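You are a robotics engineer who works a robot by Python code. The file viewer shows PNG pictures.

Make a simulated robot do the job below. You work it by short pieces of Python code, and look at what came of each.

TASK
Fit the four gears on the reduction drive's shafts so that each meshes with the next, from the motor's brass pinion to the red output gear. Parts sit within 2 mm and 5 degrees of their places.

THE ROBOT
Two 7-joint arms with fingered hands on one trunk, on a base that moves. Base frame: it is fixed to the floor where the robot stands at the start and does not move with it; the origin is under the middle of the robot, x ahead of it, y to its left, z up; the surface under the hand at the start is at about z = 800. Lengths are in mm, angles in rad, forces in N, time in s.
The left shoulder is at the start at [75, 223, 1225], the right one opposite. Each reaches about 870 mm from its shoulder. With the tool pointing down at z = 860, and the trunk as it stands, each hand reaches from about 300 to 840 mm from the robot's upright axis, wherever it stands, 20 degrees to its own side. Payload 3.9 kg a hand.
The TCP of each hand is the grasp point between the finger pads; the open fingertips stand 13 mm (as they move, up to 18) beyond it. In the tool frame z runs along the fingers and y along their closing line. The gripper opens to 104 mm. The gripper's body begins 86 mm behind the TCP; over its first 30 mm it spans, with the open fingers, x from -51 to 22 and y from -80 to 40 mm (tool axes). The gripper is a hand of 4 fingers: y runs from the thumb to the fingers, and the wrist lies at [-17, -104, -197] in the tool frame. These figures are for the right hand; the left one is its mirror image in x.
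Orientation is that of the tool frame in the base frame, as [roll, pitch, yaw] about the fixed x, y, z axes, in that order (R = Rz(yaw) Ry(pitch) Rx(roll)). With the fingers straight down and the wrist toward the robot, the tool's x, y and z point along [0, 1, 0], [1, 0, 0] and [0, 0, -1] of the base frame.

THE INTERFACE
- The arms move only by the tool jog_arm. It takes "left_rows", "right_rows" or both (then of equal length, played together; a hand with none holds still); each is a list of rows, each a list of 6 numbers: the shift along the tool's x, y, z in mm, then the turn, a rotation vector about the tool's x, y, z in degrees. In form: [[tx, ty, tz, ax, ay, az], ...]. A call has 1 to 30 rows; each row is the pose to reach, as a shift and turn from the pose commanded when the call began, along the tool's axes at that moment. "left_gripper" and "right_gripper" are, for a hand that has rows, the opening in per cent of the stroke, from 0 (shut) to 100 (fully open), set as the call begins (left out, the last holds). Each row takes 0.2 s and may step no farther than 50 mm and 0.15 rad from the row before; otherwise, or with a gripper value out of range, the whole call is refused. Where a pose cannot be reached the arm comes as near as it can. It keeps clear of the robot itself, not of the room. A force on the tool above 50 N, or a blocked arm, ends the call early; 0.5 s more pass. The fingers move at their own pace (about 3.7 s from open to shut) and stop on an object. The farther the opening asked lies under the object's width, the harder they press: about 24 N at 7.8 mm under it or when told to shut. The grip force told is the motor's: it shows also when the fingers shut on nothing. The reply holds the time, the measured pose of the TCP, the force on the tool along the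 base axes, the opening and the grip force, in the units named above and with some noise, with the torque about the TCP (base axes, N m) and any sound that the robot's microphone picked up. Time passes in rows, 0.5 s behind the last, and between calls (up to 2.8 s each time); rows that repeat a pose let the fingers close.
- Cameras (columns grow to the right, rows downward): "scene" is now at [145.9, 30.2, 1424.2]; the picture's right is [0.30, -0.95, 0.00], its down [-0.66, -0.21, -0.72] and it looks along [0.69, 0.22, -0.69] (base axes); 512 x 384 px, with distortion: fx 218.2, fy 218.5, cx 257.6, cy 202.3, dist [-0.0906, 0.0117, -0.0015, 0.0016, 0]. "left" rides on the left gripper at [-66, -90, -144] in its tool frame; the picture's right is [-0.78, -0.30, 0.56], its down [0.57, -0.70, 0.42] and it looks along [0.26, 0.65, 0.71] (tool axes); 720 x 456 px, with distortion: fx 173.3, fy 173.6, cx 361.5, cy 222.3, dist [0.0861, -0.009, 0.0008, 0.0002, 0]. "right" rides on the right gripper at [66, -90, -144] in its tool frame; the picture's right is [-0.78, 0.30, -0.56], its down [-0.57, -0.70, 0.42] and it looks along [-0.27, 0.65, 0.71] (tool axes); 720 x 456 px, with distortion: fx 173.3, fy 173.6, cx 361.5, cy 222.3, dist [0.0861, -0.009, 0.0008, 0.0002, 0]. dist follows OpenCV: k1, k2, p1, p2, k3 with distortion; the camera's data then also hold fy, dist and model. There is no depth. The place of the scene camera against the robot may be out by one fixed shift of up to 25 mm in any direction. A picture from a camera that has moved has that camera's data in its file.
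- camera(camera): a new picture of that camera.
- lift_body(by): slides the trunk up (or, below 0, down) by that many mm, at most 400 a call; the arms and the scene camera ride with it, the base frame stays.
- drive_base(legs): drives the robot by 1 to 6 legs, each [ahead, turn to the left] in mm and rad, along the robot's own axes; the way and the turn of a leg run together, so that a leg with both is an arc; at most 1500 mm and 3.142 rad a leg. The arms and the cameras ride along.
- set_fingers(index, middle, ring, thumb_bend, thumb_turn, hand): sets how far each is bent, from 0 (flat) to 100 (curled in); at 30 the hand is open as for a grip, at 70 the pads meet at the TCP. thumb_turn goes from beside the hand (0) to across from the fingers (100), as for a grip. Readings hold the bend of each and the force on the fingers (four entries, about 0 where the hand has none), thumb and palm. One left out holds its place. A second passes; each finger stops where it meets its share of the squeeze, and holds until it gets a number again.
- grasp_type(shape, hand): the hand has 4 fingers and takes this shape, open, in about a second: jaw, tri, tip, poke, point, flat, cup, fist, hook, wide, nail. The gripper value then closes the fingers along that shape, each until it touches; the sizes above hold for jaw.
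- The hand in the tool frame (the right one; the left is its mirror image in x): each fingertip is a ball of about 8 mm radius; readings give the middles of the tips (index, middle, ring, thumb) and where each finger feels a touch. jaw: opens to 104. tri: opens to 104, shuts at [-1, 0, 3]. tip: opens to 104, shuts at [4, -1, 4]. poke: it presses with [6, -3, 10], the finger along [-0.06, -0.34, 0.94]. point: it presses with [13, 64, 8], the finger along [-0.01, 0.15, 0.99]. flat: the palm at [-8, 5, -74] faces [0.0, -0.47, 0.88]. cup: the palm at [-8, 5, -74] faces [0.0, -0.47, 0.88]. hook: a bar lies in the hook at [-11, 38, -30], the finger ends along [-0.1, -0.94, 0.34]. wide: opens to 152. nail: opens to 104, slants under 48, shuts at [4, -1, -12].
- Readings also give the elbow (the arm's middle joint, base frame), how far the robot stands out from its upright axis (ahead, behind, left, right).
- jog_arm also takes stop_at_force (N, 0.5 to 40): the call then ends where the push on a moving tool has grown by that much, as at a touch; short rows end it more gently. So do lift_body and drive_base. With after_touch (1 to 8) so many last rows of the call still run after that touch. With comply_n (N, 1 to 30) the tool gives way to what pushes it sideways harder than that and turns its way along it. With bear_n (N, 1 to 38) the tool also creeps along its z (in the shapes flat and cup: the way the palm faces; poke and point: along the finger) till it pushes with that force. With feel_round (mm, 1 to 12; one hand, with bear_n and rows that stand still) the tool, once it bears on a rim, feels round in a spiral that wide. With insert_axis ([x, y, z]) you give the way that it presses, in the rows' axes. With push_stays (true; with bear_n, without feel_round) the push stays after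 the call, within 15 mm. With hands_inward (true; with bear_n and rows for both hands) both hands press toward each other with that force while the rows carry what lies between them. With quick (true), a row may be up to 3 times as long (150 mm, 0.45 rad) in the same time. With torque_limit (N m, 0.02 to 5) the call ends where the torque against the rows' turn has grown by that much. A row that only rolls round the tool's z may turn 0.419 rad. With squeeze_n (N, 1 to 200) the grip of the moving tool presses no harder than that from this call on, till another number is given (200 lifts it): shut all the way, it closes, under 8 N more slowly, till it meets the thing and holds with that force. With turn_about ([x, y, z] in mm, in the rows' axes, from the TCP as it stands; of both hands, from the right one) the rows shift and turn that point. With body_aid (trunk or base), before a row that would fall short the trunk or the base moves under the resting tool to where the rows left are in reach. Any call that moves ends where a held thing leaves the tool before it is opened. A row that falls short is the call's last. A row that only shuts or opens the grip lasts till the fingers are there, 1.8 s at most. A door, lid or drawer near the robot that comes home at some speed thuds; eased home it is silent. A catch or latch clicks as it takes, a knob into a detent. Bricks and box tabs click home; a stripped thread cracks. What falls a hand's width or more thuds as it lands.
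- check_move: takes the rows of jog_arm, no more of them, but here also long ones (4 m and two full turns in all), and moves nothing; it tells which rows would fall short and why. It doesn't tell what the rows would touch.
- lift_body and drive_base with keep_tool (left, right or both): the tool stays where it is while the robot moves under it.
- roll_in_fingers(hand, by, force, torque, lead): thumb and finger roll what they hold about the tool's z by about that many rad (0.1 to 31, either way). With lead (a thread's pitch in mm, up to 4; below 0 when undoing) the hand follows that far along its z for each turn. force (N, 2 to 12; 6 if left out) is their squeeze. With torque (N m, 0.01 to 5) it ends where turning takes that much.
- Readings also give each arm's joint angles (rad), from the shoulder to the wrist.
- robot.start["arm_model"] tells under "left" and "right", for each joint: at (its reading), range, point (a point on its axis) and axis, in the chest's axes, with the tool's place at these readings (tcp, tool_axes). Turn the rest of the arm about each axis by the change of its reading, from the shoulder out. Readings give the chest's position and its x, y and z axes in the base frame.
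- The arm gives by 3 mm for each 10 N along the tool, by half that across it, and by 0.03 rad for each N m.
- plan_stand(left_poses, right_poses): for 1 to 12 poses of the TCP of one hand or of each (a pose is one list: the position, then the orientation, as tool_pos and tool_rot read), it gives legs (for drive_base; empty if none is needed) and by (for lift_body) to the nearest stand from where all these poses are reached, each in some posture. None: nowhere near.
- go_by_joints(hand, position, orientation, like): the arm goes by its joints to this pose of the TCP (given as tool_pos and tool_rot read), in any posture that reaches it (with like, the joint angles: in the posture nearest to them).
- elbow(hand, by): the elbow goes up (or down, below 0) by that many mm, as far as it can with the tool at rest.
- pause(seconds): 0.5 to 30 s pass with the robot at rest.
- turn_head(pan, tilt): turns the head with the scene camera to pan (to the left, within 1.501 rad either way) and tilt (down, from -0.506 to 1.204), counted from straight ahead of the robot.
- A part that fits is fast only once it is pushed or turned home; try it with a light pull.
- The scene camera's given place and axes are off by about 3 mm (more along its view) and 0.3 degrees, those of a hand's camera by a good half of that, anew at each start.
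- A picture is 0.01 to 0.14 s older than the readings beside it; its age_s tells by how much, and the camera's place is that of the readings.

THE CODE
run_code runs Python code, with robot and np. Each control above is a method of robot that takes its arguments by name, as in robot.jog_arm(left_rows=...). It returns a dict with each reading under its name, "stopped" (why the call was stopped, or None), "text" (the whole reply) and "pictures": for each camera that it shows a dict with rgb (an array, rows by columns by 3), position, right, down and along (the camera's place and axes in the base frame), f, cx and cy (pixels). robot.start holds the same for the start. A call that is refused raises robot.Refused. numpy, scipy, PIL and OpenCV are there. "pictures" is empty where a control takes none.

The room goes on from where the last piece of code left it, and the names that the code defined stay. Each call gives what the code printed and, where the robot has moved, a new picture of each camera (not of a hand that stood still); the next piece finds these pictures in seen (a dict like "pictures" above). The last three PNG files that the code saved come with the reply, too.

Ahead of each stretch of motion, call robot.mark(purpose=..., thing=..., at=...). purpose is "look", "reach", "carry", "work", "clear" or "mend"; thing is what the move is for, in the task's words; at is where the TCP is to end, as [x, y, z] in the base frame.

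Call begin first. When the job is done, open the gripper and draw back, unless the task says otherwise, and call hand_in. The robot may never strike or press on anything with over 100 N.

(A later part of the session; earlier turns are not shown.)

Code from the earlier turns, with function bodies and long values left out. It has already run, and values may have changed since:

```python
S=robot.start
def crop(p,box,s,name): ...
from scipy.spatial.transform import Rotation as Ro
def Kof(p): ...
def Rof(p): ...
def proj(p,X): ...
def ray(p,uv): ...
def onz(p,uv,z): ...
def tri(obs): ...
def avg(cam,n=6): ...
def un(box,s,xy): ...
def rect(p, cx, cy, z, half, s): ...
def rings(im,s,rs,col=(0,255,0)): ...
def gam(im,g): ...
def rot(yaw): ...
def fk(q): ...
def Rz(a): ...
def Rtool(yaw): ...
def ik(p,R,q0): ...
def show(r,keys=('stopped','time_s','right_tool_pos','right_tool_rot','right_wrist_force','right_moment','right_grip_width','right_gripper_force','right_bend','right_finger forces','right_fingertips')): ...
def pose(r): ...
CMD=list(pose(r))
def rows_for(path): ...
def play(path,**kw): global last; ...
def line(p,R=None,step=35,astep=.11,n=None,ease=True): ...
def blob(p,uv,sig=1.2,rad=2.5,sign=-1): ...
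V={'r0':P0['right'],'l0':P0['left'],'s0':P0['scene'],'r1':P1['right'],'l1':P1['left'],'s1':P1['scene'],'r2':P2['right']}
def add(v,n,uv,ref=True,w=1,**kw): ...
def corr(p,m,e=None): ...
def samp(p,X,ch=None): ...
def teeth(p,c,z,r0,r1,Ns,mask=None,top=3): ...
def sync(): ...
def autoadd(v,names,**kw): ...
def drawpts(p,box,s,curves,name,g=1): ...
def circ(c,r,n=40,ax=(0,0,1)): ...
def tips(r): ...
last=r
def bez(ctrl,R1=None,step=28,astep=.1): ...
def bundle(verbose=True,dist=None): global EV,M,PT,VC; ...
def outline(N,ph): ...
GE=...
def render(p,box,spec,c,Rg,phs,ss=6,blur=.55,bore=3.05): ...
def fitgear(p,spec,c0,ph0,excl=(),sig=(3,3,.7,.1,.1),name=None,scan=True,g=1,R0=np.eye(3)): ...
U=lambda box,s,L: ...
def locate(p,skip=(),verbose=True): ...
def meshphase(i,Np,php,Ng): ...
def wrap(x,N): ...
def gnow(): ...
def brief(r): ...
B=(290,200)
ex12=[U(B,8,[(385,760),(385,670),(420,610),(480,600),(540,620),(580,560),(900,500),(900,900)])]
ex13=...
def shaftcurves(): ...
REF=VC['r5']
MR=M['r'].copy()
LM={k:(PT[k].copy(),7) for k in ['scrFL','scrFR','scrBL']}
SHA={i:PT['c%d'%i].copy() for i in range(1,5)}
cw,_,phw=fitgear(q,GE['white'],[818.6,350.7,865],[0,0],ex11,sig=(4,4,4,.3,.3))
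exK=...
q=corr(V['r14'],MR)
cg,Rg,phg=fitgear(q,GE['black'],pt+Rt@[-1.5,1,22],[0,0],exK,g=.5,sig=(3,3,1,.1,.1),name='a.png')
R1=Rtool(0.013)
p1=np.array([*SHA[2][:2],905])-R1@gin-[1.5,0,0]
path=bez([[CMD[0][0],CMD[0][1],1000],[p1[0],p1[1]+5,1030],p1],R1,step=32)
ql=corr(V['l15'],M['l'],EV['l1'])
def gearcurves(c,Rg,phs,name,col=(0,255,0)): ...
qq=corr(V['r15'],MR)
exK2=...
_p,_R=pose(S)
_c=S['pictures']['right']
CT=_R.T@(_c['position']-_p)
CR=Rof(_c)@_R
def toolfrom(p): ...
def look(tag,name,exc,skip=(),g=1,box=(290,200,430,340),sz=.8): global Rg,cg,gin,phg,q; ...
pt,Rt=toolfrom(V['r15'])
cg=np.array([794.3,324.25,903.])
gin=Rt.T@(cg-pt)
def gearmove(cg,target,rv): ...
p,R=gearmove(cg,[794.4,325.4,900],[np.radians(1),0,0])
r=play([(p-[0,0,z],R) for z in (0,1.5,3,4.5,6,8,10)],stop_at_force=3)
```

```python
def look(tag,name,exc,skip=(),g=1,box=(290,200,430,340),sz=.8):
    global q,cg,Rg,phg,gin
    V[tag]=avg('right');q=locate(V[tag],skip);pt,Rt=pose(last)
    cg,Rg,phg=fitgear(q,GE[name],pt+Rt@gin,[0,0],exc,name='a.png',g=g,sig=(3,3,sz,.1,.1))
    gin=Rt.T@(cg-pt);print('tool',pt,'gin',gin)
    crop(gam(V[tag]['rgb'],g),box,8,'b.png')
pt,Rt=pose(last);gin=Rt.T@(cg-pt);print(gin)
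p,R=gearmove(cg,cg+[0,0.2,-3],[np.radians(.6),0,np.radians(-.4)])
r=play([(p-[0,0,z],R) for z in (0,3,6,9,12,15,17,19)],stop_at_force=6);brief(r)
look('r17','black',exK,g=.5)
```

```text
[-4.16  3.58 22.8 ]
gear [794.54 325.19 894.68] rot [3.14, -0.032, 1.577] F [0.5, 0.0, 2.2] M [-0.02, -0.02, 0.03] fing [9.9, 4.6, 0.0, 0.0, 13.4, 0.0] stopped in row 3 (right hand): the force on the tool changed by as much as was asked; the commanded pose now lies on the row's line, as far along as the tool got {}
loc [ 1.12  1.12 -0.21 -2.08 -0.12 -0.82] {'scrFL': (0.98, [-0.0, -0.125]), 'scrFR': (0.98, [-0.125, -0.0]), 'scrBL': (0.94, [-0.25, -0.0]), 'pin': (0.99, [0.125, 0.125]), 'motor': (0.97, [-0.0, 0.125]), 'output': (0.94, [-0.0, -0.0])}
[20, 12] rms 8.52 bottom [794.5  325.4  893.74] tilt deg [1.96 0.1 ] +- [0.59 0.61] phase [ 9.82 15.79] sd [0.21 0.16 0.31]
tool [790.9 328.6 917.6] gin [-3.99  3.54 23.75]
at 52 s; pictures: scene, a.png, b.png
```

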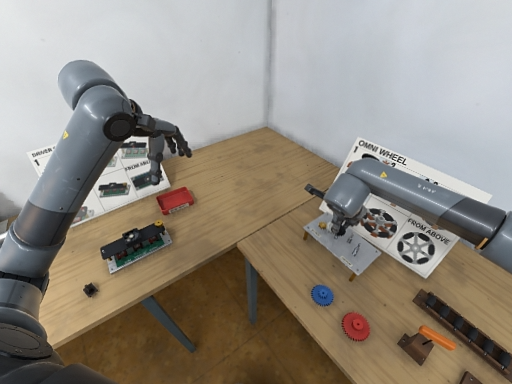

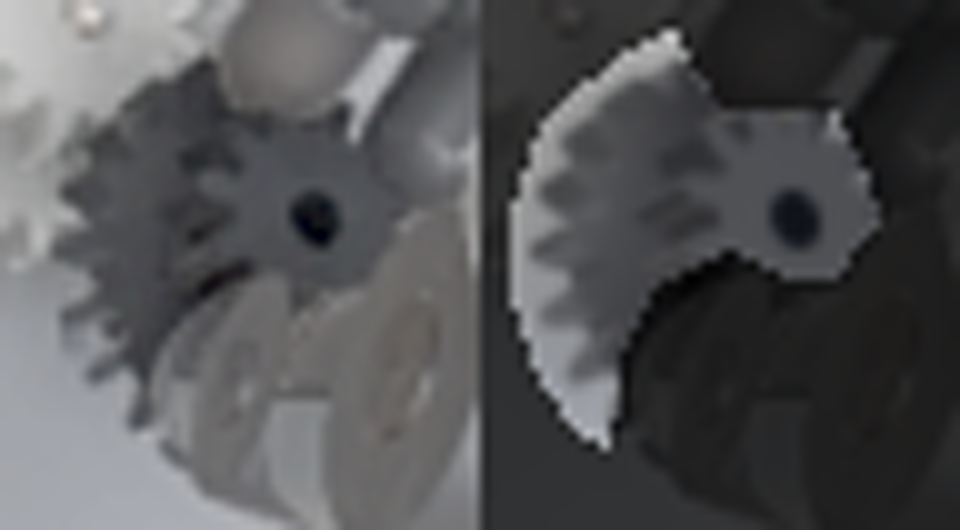

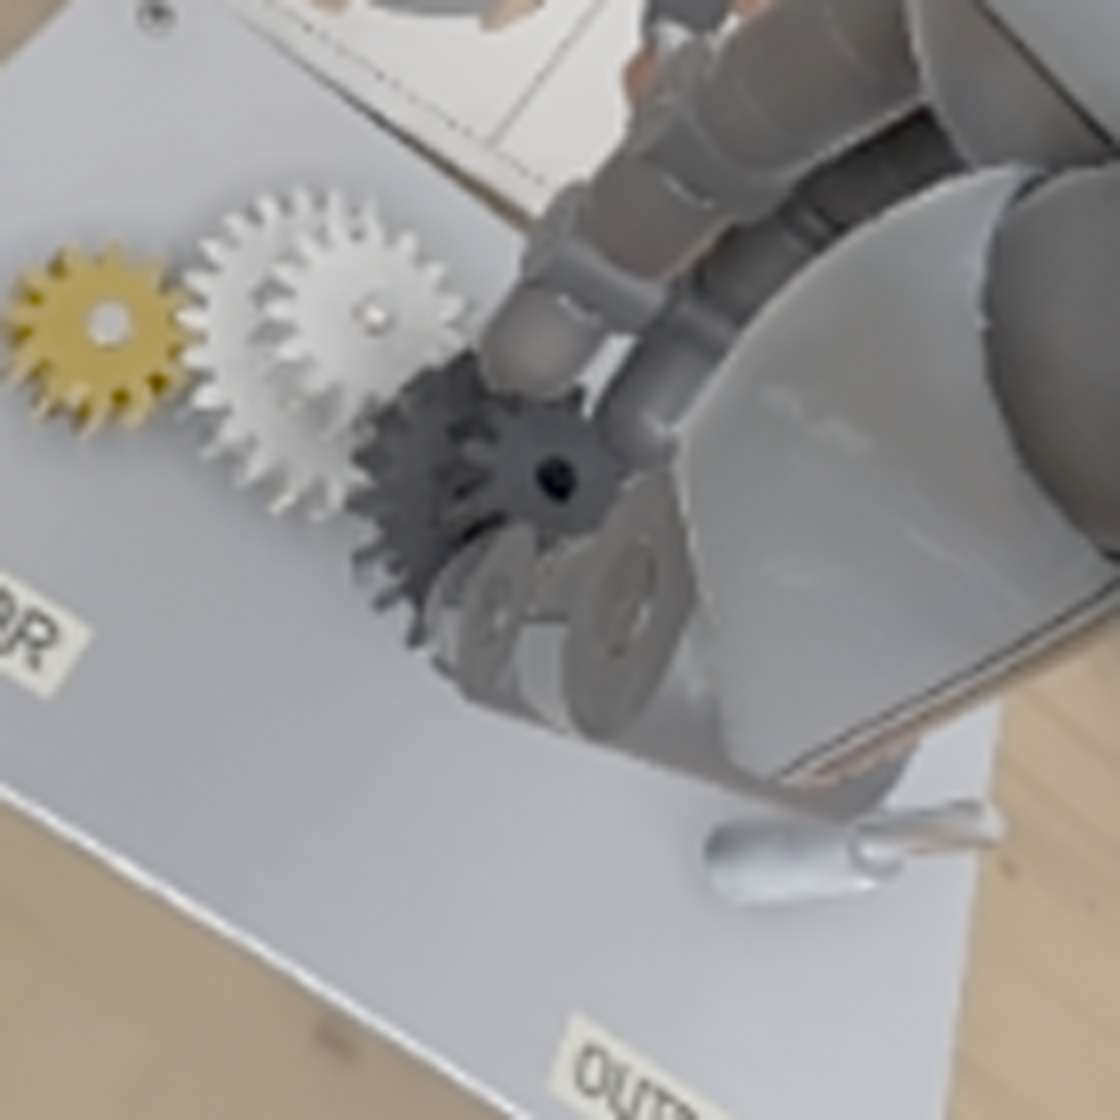

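```python
def locate2(p,ref,LMs,verbose=True):
    global REF,LM
    a,b=REF,LM;REF,LM=ref,LMs
    try: return locate(p,verbose=verbose)
    finally: REF,LM=a,b
r12=VC['r12']
LM12={'scrFR':(PT['scrFR'],7),'scrBR':(PT['scrBR'],7),'out':LM['output'],'k2':(PT['k2'],7),'red':(PT['red']+[30,0,-14],(9,14)),'blk':(onz(r12,(389,357),803),(12,8)),'kk':(onz(r12,un(B,8,(348,92)),799.4),7)}
c12,_,_=fitgear(r12,GE['black'],PT['black']-[0,0,18],[0,0],ex12,g=.5,sig=(3,3,3,.01,.01))
q13=locate2(V['r13'],r12,LM12);c13,_,_=fitgear(q13,GE['black'],c12,[0,0],ex13,g=.5,sig=(3,3,3,.01,.01))
q14=locate2(V['r14'],r12,LM12);c14,_,_=fitgear(q14,GE['black'],c12+[1,0,0],[0,0],exK,g=.5,sig=(3,3,3,.1,.1))
c14b,_,_=fitgear(q14,GE['black'],[c14[0],c14[1],799.5],[0,0],exK,g=.5,sig=(3,3,.01,.001,.001))
incam=lambda q,c:Rof(q)@(c-q['position'])
print('r14',incam(q14,c14),incam(q14,c14b))
for t in ['r15','r16','r17']:
    qq=locate(V[t],verbose=False);c0=qq['position']+Rof(qq).T@incam(q14,c14b);print(t,'rigid',c0,'bore px',blob(V[t],un(B,8,(556,473)),sig=1.8))
    c,_,_=fitgear(qq,GE['black'],c0,[0,0],exK,g=.5,sig=(3,3,3,.1,.1));print(incam(qq,c))
print(blob(V['r14'],un(B,8,(556,473)),sig=1.8));print(last['right_touch'],last['right_fingertips'])
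```

```text
[20, 12] rms 6.38 bottom [774.61 100.43 797.09] tilt deg [-0.03 -0.1 ] +- [0.23 0.22] phase [0.77 6.73] sd [0.09 0.08 0.16]
loc [-0.33  0.1   0.88  0.32  1.35 -1.94] {'scrFR': (0.99, [-0.0, -0.0]), 'scrBR': (0.98, [-0.0, -0.0]), 'out': (0.47, [0.125, -0.125]), 'k2': (1.0, [-0.0, -0.0]), 'red': (1.0, [-0.0, -0.0]), 'blk': (0.94, [-0.375, -0.0]), 'kk': (0.76, [0.125, 0.375])}
[20, 12] rms 5.96 bottom [774.9  100.23 796.97] tilt deg [-0.11 -0.16] +- [0.25 0.23] phase [1.03 6.88] sd [0.1  0.09 0.17]
loc [-0.31  0.07  1.73 -0.17  1.7  -3.5 ] {'scrFR': (0.99, [-0.0, -0.0]), 'scrBR': (0.99, [-0.0, -0.0]), 'out': (0.48, [0.25, -0.125]), 'k2': (1.0, [-0.0, -0.0]), 'red': (1.0, [-0.0, -0.0]), 'blk': (0.96, [-0.125, -0.0]), 'kk': (0.74, [-0.375, 0.25])}
[20, 12] rms 5.06 bottom [775.16  98.73 797.77] tilt deg [-0.02  1.6 ] +- [0.36 0.34] phase [-0.44  5.8 ] sd [0.11 0.09 0.2 ]
[20, 12] rms 5.85 bottom [774.71  99.46 799.5 ] tilt deg [-0.02  0.02] +- [0.06 0.06] phase [0.37 6.1 ] sd [0.07 0.06 0.01]
r14 [-12.3   46.06 194.53] [-12.01  45.32 192.77]
r15 rigid [792.87 325.48 905.89] bore px [359.15 258.75]
[20, 12] rms 9.50 bottom [794.12 324.35 903.15] tilt deg [-1.43  1.15] +- [0.6  0.62] phase [ 9.06 14.16] sd [0.26 0.17 0.45]
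[-12.29  46.29 195.83]
r16 rigid [792.52 326.42 897.9 ] bore px [359.15 258.85]
[20, 12] rms 8.45 bottom [793.01 325.47 896.48] tilt deg [-1.24  0.7 ] +- [0.57 0.55] phase [ 8.88 14.19] sd [0.23 0.15 0.36]
[-11.89  46.15 194.34]
r17 rigid [792.91 326.91 898.11] bore px [359.15 259.65]
[20, 12] rms 8.55 bottom [794.36 325.48 893.88] tilt deg [2.15 0.25] +- [0.51 0.6 ] phase [ 9.77 15.51] sd [0.26 0.16 0.38]
[-12.7   47.01 197.1 ]
[359.35 258.65]
[[7.0, 11.9, 5.1], [-10.1, 11.1, 5.3], None, [0.2, -13.7, 4.0]] [[8.5, 15.8, 3.4], [-10.8, 16.4, 3.8], [-30.6, -4.0, -64.3], [-1.2, -19.3, 2.4]]
at 52 s; pictures: none, as the robot has not moved
```

```python
pt,Rt=pose(last);cg=np.array([792.7,326.8,897.2]);gin=Rt.T@(cg-pt);print(gin)
p,R=gearmove(cg,[794.35,325.5,897.3],[np.radians(-1.4),0,0])
path=line(p,R,n=4,ease=False)+[(p-[0,0,z],R) for z in (.5,1.5,3,4.5,6,8)]
r=play(path,stop_at_force=3.5);brief(r)
g0=gin.copy();look('r18','black',exK,g=.5,sz=.05)
```

```text
[-2.46  1.76 20.33]
gear [795.02 326.85 897.46] rot [3.139, -0.005, 1.577] F [-0.4, 0.3, 0.5] M [0.02, 0.0, -0.02] fing [9.8, 4.0, 0.0, 0.0, 14.1, 0.0] stopped in row 6 (right hand): the force on the tool changed by as much as was asked; the commanded pose now lies on the row's line, as far along as the tool got {}
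loc [-0.16  0.16  0.21 -0.63  0.42 -1.49] {'scrFL': (0.98, [-0.0, -0.0]), 'scrFR': (0.98, [-0.0, -0.0]), 'scrBL': (0.93, [-0.0, -0.0]), 'pin': (0.99, [-0.125, -0.125]), 'motor': (0.97, [0.125, 0.125]), 'output': (0.95, [-0.0, -0.125])}
[20, 12] rms 9.45 bottom [793.21 326.31 897.45] tilt deg [0.24 1.02] +- [0.6  0.65] phase [ 9.1  16.32] sd [0.18 0.14 0.05]
tool [793.2 329.2 917.8] gin [-3.   -0.06 20.34]
at 53 s; pictures: scene, a.png, b.png
```

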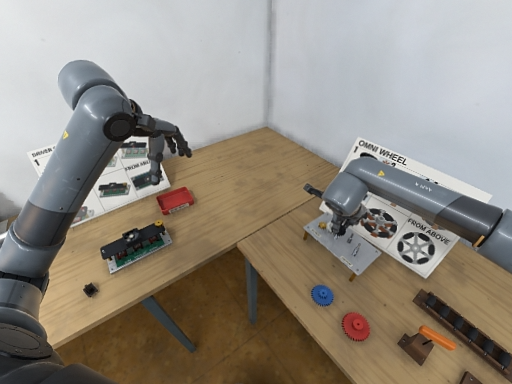

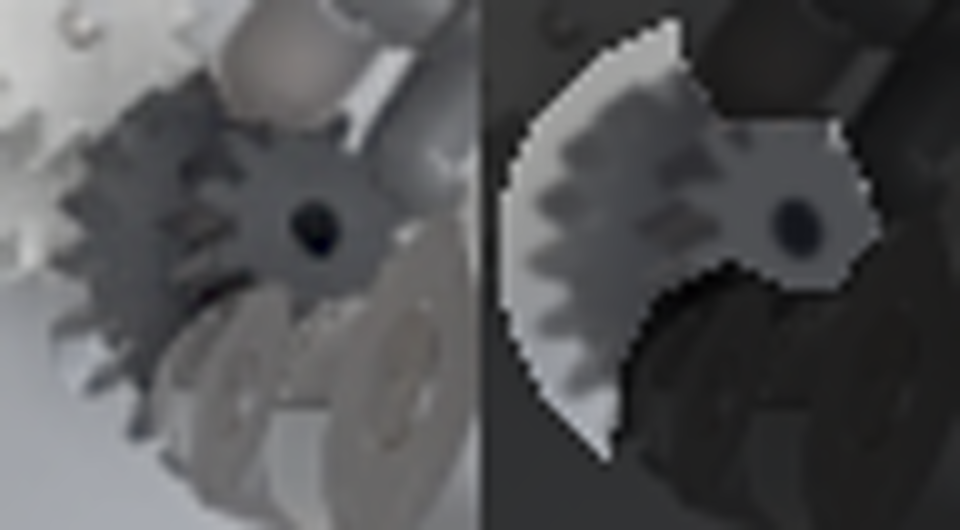

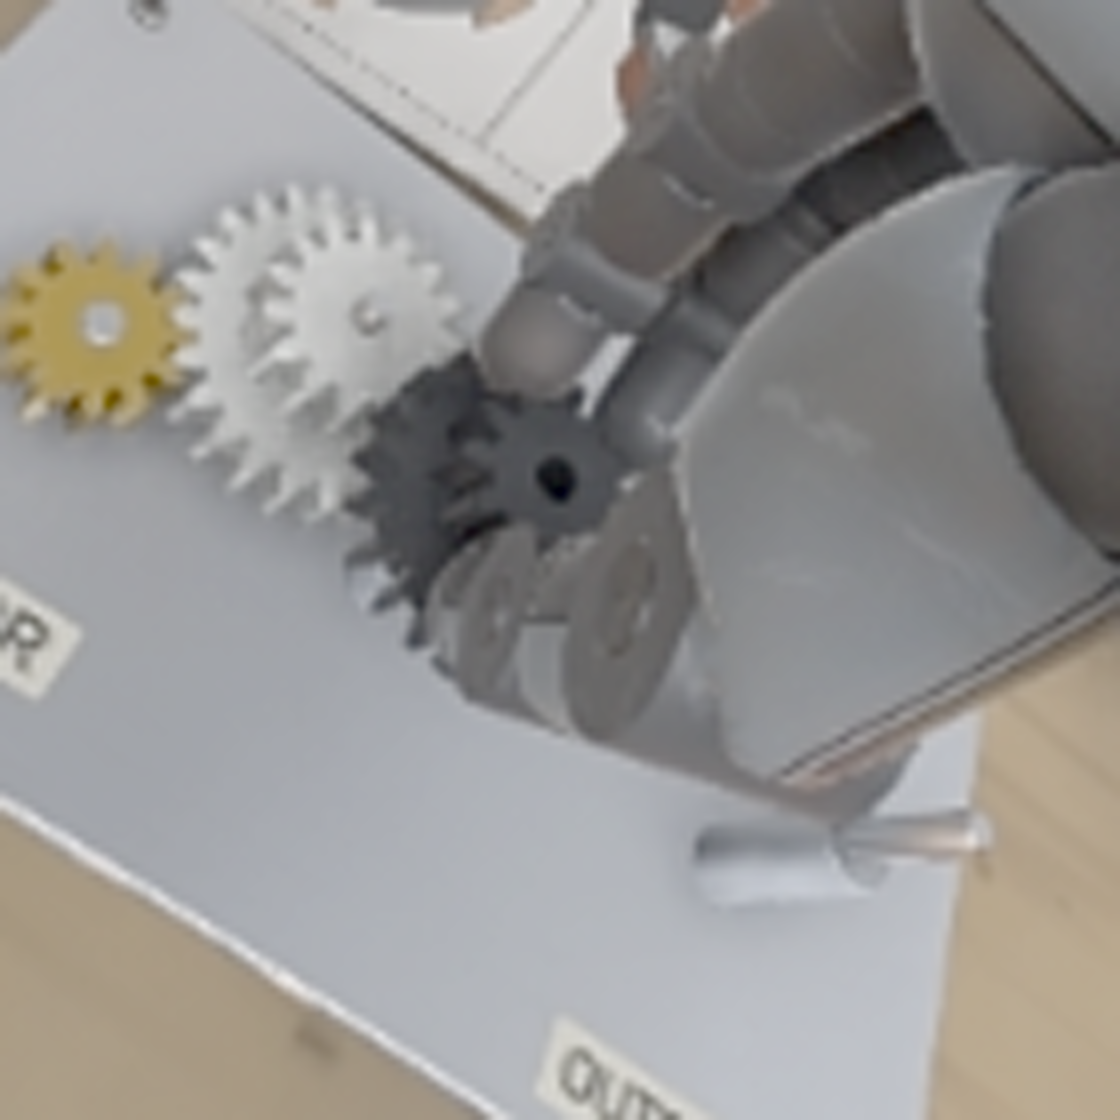

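```python
p,R=gearmove(cg,cg+[1.1,-.8,0],[0,0,0])
path=line(p,R,n=3,ease=False)+[(p-[0,0,z],R) for z in (.5,1.5,3,4.5,6,8)]
r=play(path,stop_at_force=3.5);brief(r)
look('r19','black',exK,g=.5,sz=.05)
```

```text
gear [794.63 326.09 888.95] rot [3.138, -0.004, 1.575] F [0.9, 0.2, 0.3] M [-0.01, 0.02, 0.01] fing [10.6, 3.8, 0.1, 0.0, 14.1, 0.0] None {}
loc [ 0.34  1.3   1.23 -0.79  0.04 -1.39] {'scrFL': (0.98, [-0.0, -0.0]), 'scrFR': (0.98, [-0.0, -0.0]), 'scrBL': (0.93, [-0.125, -0.125]), 'pin': (0.99, [-0.0, -0.0]), 'motor': (0.95, [-0.0, 0.125]), 'output': (0.95, [-0.0, -0.125])}
[20, 12] rms 8.17 bottom [794.59 325.12 888.94] tilt deg [-1.76 -0.6 ] +- [0.47 0.64] phase [ 7.57 13.7 ] sd [0.18 0.11 0.05]
tool [794.6 329.  909.3] gin [-3.97 -0.1  20.34]
at 56 s; pictures: scene, right, a.png, b.png
```

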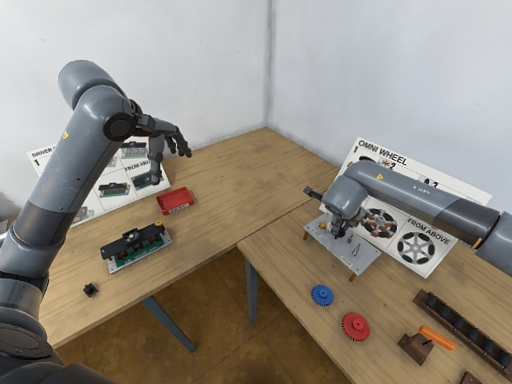

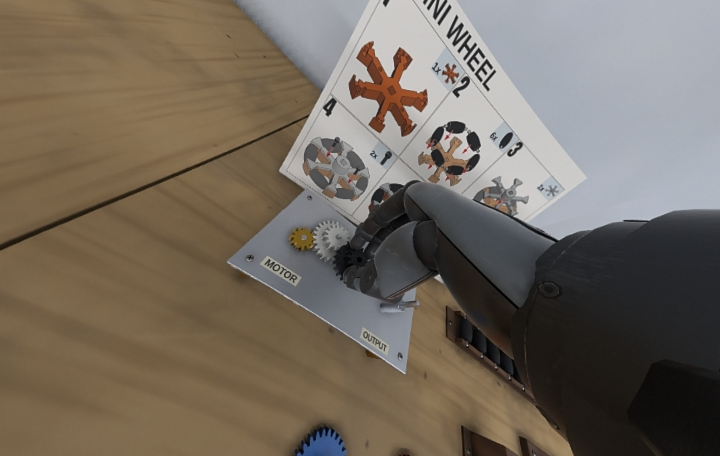

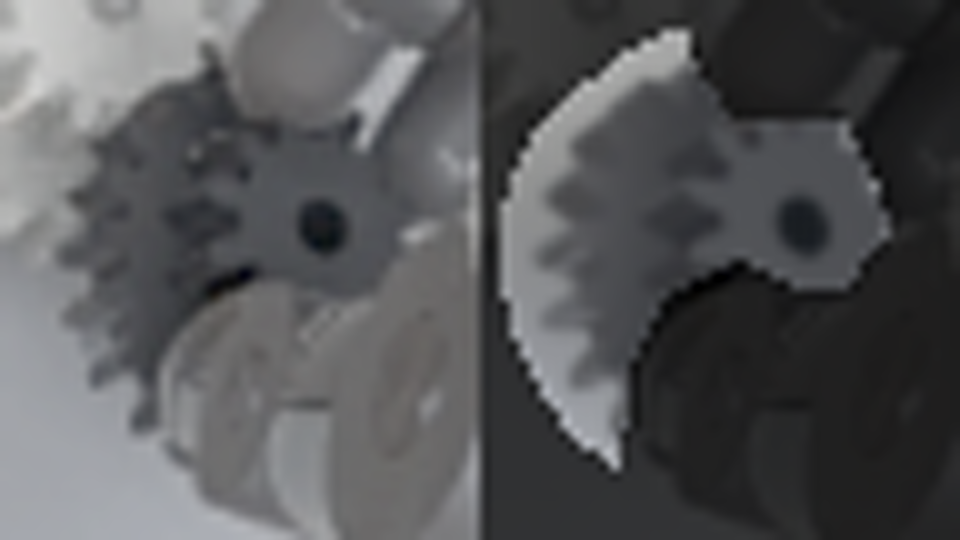

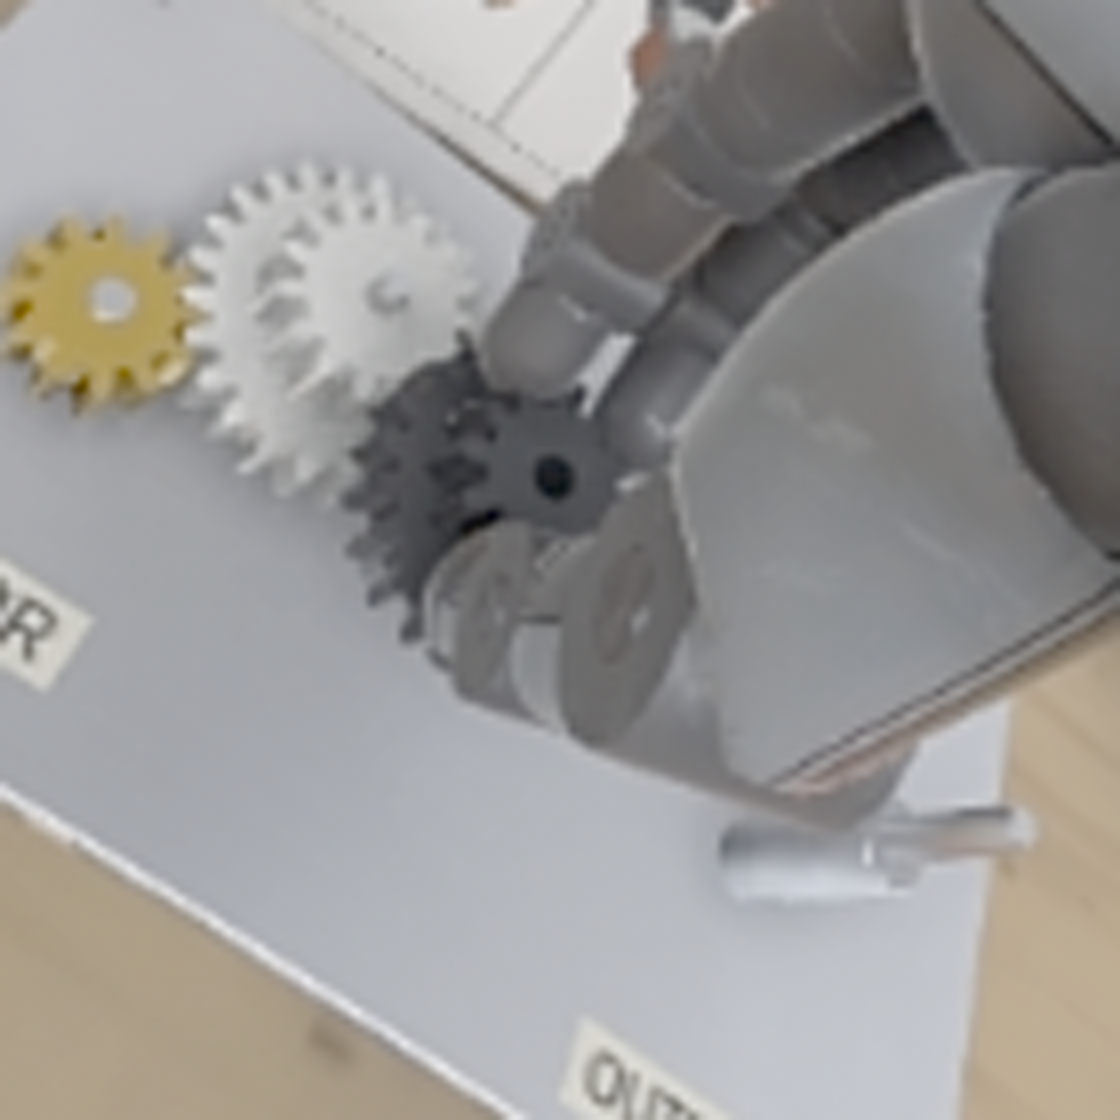

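```python
p,R=gearmove(cg,cg+[0.1,.2,-3],[0,0,np.radians(.8)])
r=play([(p-[0,0,z],R) for z in (0,2.5,5,7.5,10,12,13.5,15)],stop_at_force=5);brief(r)
look('r20','black',exK,g=.5,sz=.05)
```

```text
gear [794.29 324.43 875.04] rot [3.141, -0.005, 1.59] F [0.0, 1.0, 1.6] M [0.0, 0.0, -0.02] fing [10.5, 4.2, 0.0, 0.0, 14.3, 0.0] stopped in row 8 (right hand): the force on the tool changed by as much as was asked; the commanded pose now lies on the row's line, as far along as the tool got {}
loc [ 1.21  1.4  -0.39 -1.02  0.04 -0.45] {'scrFL': (0.98, [-0.0, -0.125]), 'scrFR': (0.98, [-0.0, -0.0]), 'scrBL': (0.91, [-0.125, -0.0]), 'pin': (0.96, [0.125, 0.125]), 'motor': (0.94, [-0.0, 0.125]), 'output': (0.95, [-0.0, -0.0])}
[20, 12] rms 10.98 bottom [794.02 325.39 875.04] tilt deg [0.82 3.71] +- [0.39 0.6 ] phase [ 8.25 19.28] sd [0.18 0.12 0.05]
tool [794.3 328.3 895.4] gin [-3.01 -0.35 20.34]
at 58 s; pictures: scene, right, a.png, b.png
```

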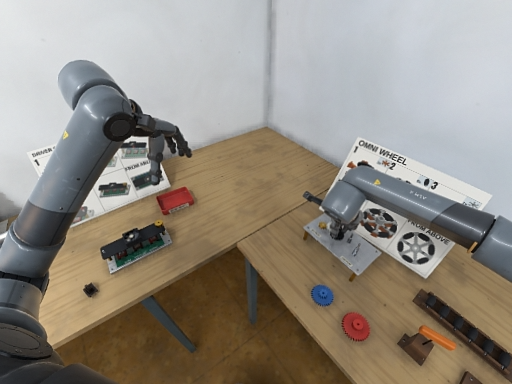

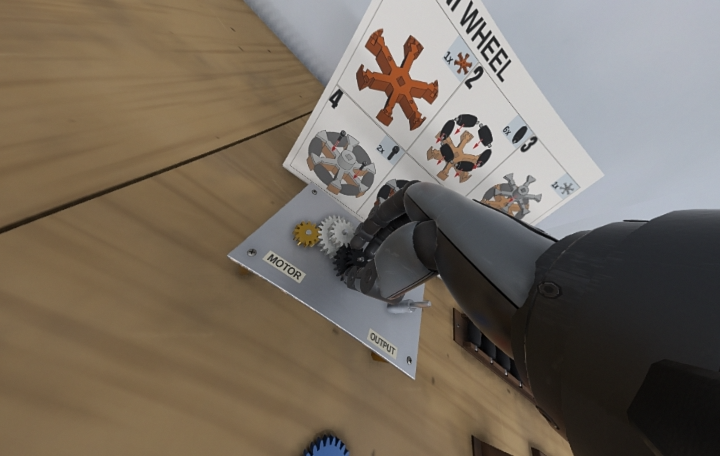

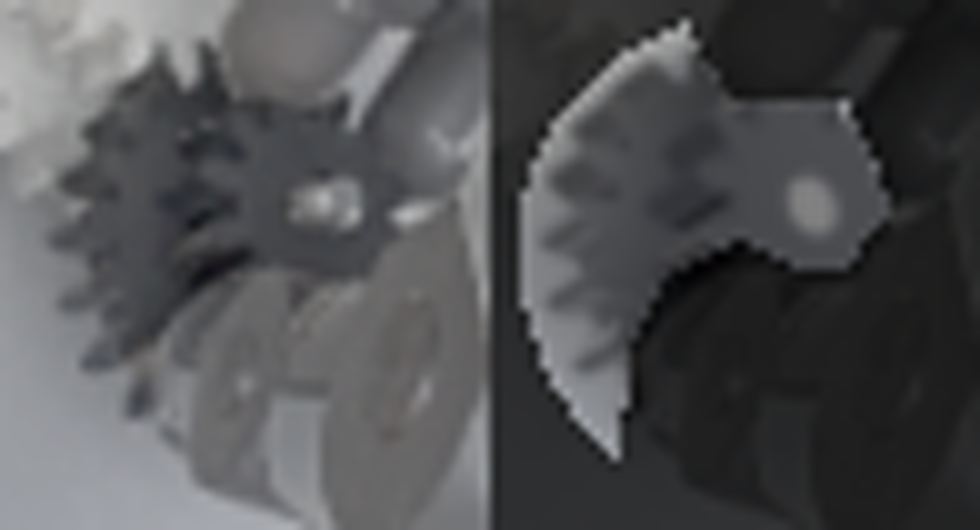

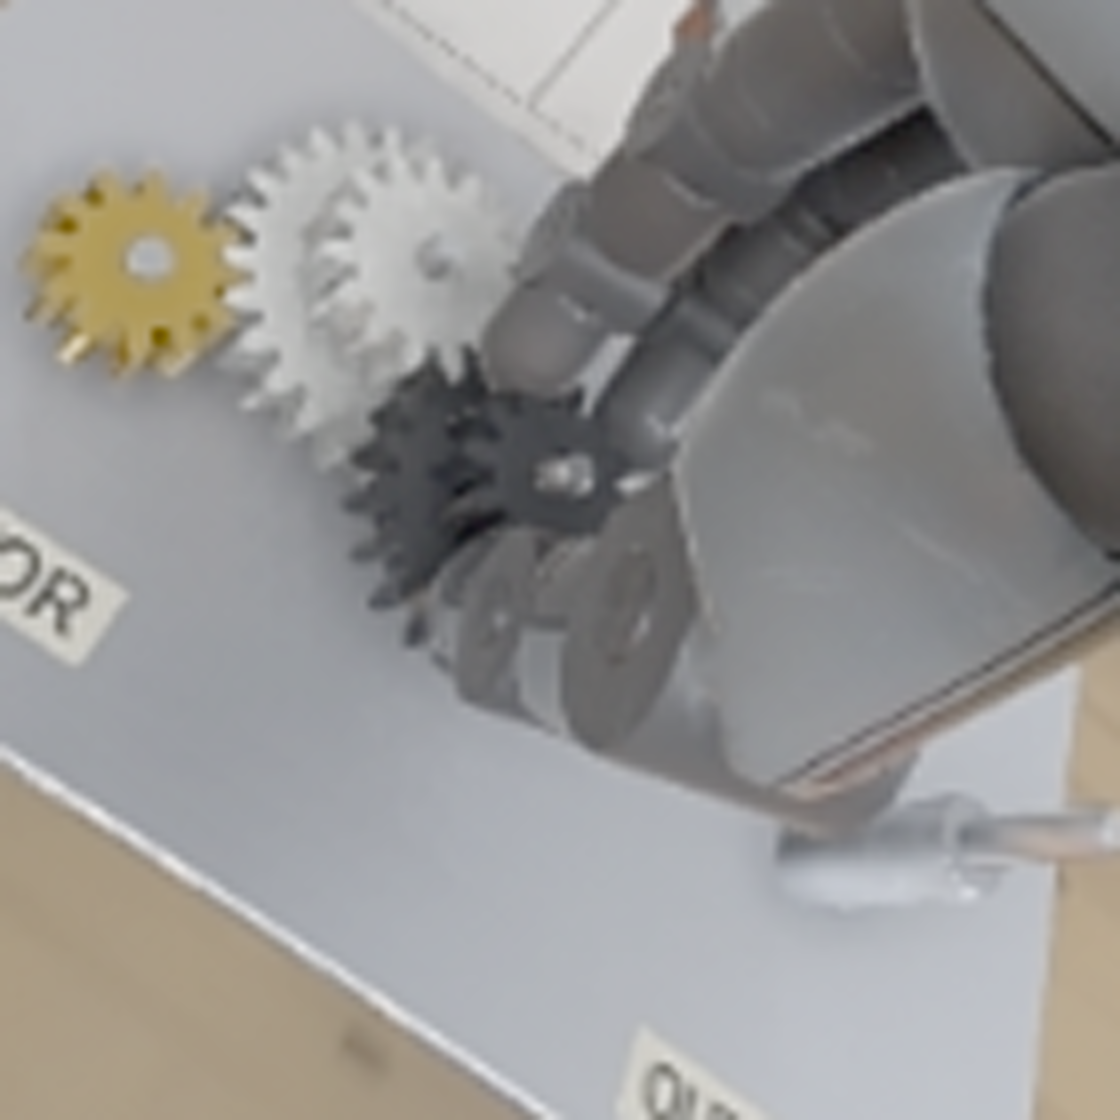

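```python
robot.mark(purpose='clear',thing='black gear',at=[790,327,935])
p0,R0=CMD
r=play([(p0,R0),(p0+[0,0,.3],R0),(p0+[0,0,.6],R0)],right_gripper=29);show(r,('right_grip_width','right_finger forces','right_wrist_force'))
if max(r['right_finger forces'])<1:
    r=play(line(p0+[-1,-1,42],R0,n=4),right_gripper=36);show(r,('right_tool_pos','right_grip_width','right_finger forces','right_wrist_force'))
    V['r21']=avg('right');q=locate(V['r21']);V['l21']=avg('left')
    crop(gam(V['r21']['rgb'],.6),(280,200,420,340),8,'b.png')
    robot.mark(purpose='reach',thing='blue gear',at=[642,245,821])
    path=bez([[770,315,960],[642,245,960],[641.5,245.5,843]],Rtool(-.05),step=32)
    print(np.array([p for p,R in path]))
    r=play(path,right_gripper=39);show(r)
    V['r22']=avg('right')
    crop(V['r22'],(290,200,430,340),8,'a.png')
```

```text
right_grip_width 29.9
right_finger forces [0.6, 0.0, 0.0, 0.0, 0.1, 0.1]
right_wrist_force [0.7, -0.2, 0.9]
right_touch [[13.3, 25.2, 12.5], None, None, None]
right joints allow a turn about the tool's z of [1.396, -1.047]
right_tool_pos [793.1, 325.0, 937.7]
right_grip_width 35.8
right_finger forces [0.0, 0.0, 0.0, 0.1, 0.1, 0.1]
right_wrist_force [0.5, 0.3, 0.0]
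right joints allow a turn about the tool's z of [1.571, -1.047]
loc [ 0.67  0.64  2.05 -0.69 -0.12 -1.52] {'scrFL': (0.97, [-0.0, -0.0]), 'scrFR': (0.96, [-0.0, -0.0]), 'scrBL': (0.95, [-0.0, -0.0]), 'pin': (0.97, [-0.25, 0.125]), 'motor': (0.97, [-0.0, -0.0]), 'output': (0.92, [-0.0, -0.0])}
[[786.16 323.49 942.18]
 [772.19 315.95 946.79]
 [752.86 305.48 949.04]
 [729.99 293.07 947.64]
 [705.61 279.84 941.4 ]
 [682.25 267.19 929.32]
 [662.96 256.77 911.31]
 [650.22 249.96 889.71]
 [643.93 246.66 868.81]
 [641.83 245.62 852.42]
 [641.5  245.5  843.  ]]
stopped None
time_s 63.9
right_tool_pos [641.4, 245.9, 841.7]
right_tool_rot [-3.141, -0.003, 1.523]
right_wrist_force [0.1, -0.8, 0.5]
right_moment [0.01, -0.04, -0.01]
right_grip_width 38.5
right_gripper_force 0.1
right_bend [55.0, 55.0, 95.0, 56.0, 100.0]
right_finger forces [0.0, 0.0, 0.1, 0.1, 0.0, 0.0]
right_fingertips [[9.6, 28.0, 4.1], [-11.1, 27.9, 4.0], [-30.3, -7.0, -53.8], [-0.3, -28.4, 2.9]]
right joints allow a turn about the tool's z of [5.236, -1.571]
at 64 s; pictures: scene, right, b.png, a.png
```

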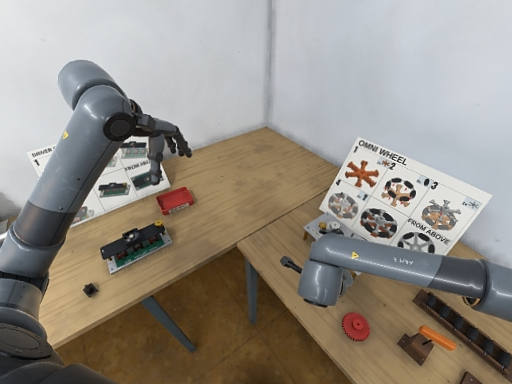

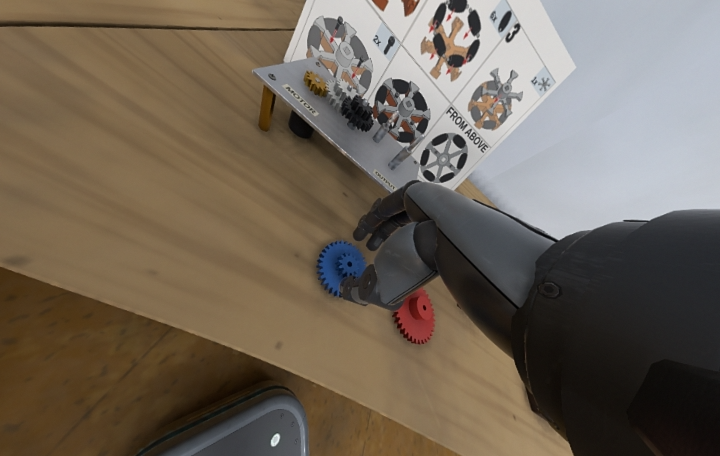

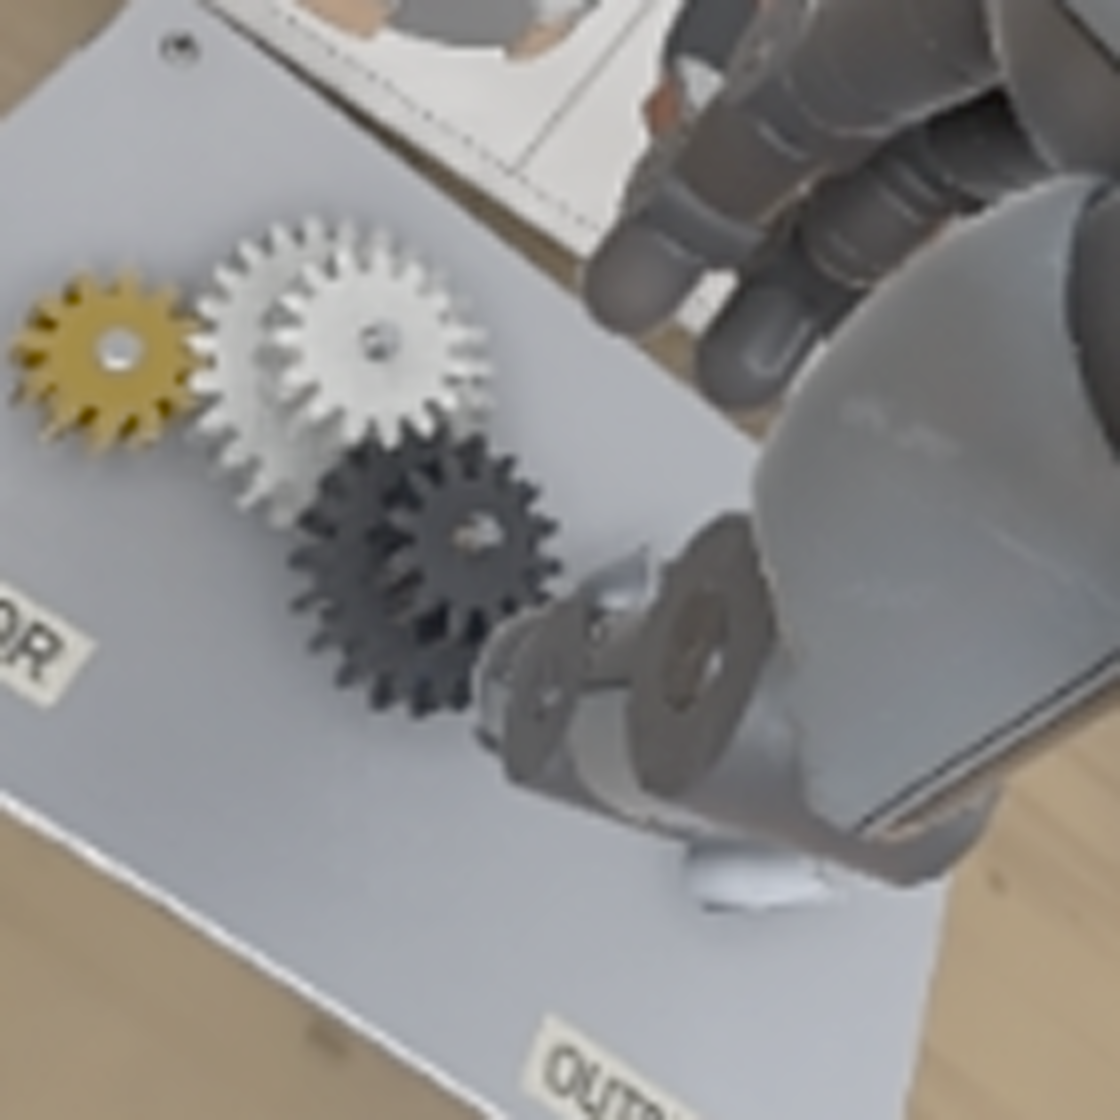

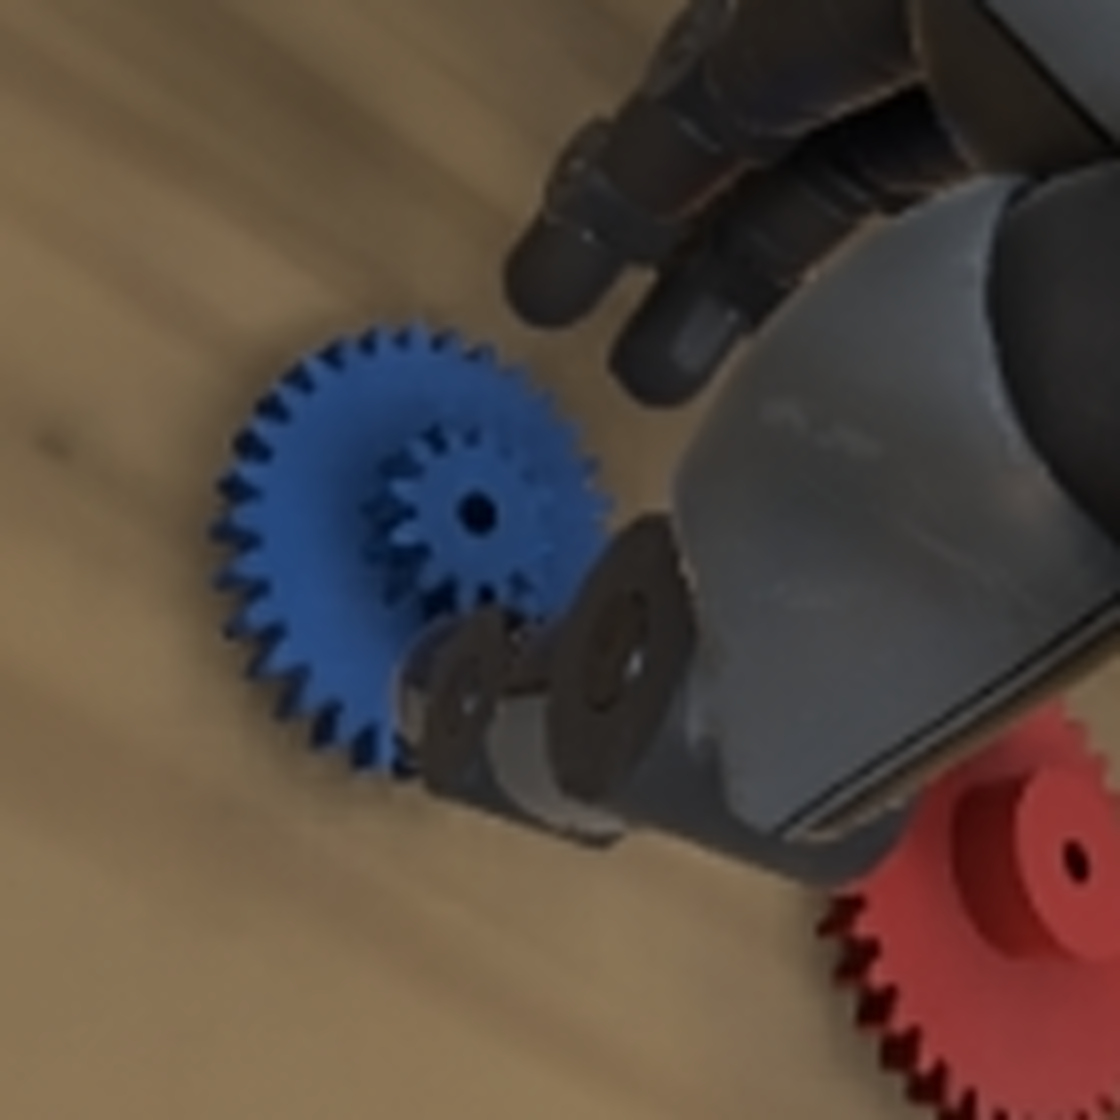

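```python
B2=(280,200)
ck,_,phk=fitgear(q,GE['black'],SHA[2],[0,0],[U(B2,8,[(465,740),(470,660),(510,615),(570,580),(700,500),(700,800)]),U(B2,8,[(270,520),(340,440),(400,440),(480,420),(480,300),(270,300)]),U(B2,8,[(445,505),(510,505),(510,555),(445,555)])],g=.5,sig=(3,3,.1,.01,.01),name='c.png')
want=meshphase(3,12,phk[1],30);print('want',np.degrees(want))
q=corr(V['r22'],MR);pt,Rt=pose(last)
ex22=[U(B,8,[(385,790),(385,670),(420,615),(490,595),(540,630),(600,530),(660,500),(900,500),(900,900)])]
cb,Rb,phb=fitgear(q,GE['blue'],PT['blue']-[0,0,18],[0,0],ex22,sig=(3,3,3,.01,.01),name='a.png');print(Rt.T@(cb-pt))
cb,Rb,phb=fitgear(q,GE['blue'],PT['blue']-[0,0,18],[0,0],ex22,sig=(3,3,.02,.01,.01));print(Rt.T@(cb-pt))
_=drawpts(q,(265,55,435,195),9,gearcurves(cw,np.eye(3),phw,'white')+gearcurves(ck,np.eye(3),phk,'black')+shaftcurves()[6:]+[(np.array([PT['pin'],PT['scrFL']]),(0,0,255))],'b.png',g=.7)
```

```text
[20, 12] rms 5.67 bottom [794.94 325.25 874.24] tilt deg [-0.05 -0.21] +- [0.19 0.2 ] phase [ 8.63 14.79] sd [0.06 0.05 0.09]
want 6.514428512001211
[30, 12] rms 5.14 bottom [643.05 244.09 798.52] tilt deg [0.26 0.57] +- [0.2  0.17] phase [ 5.65 11.67] sd [0.1  0.07 0.15]
[-1.86  1.76 43.17]
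[30, 12] rms 5.21 bottom [642.5  244.52 799.62] tilt deg [0.32 0.66] +- [0.19 0.18] phase [ 5.6  11.57] sd [0.06 0.06 0.02]
[-1.46  1.19 42.08]
at 64 s; pictures: c.png, a.png, b.png
```

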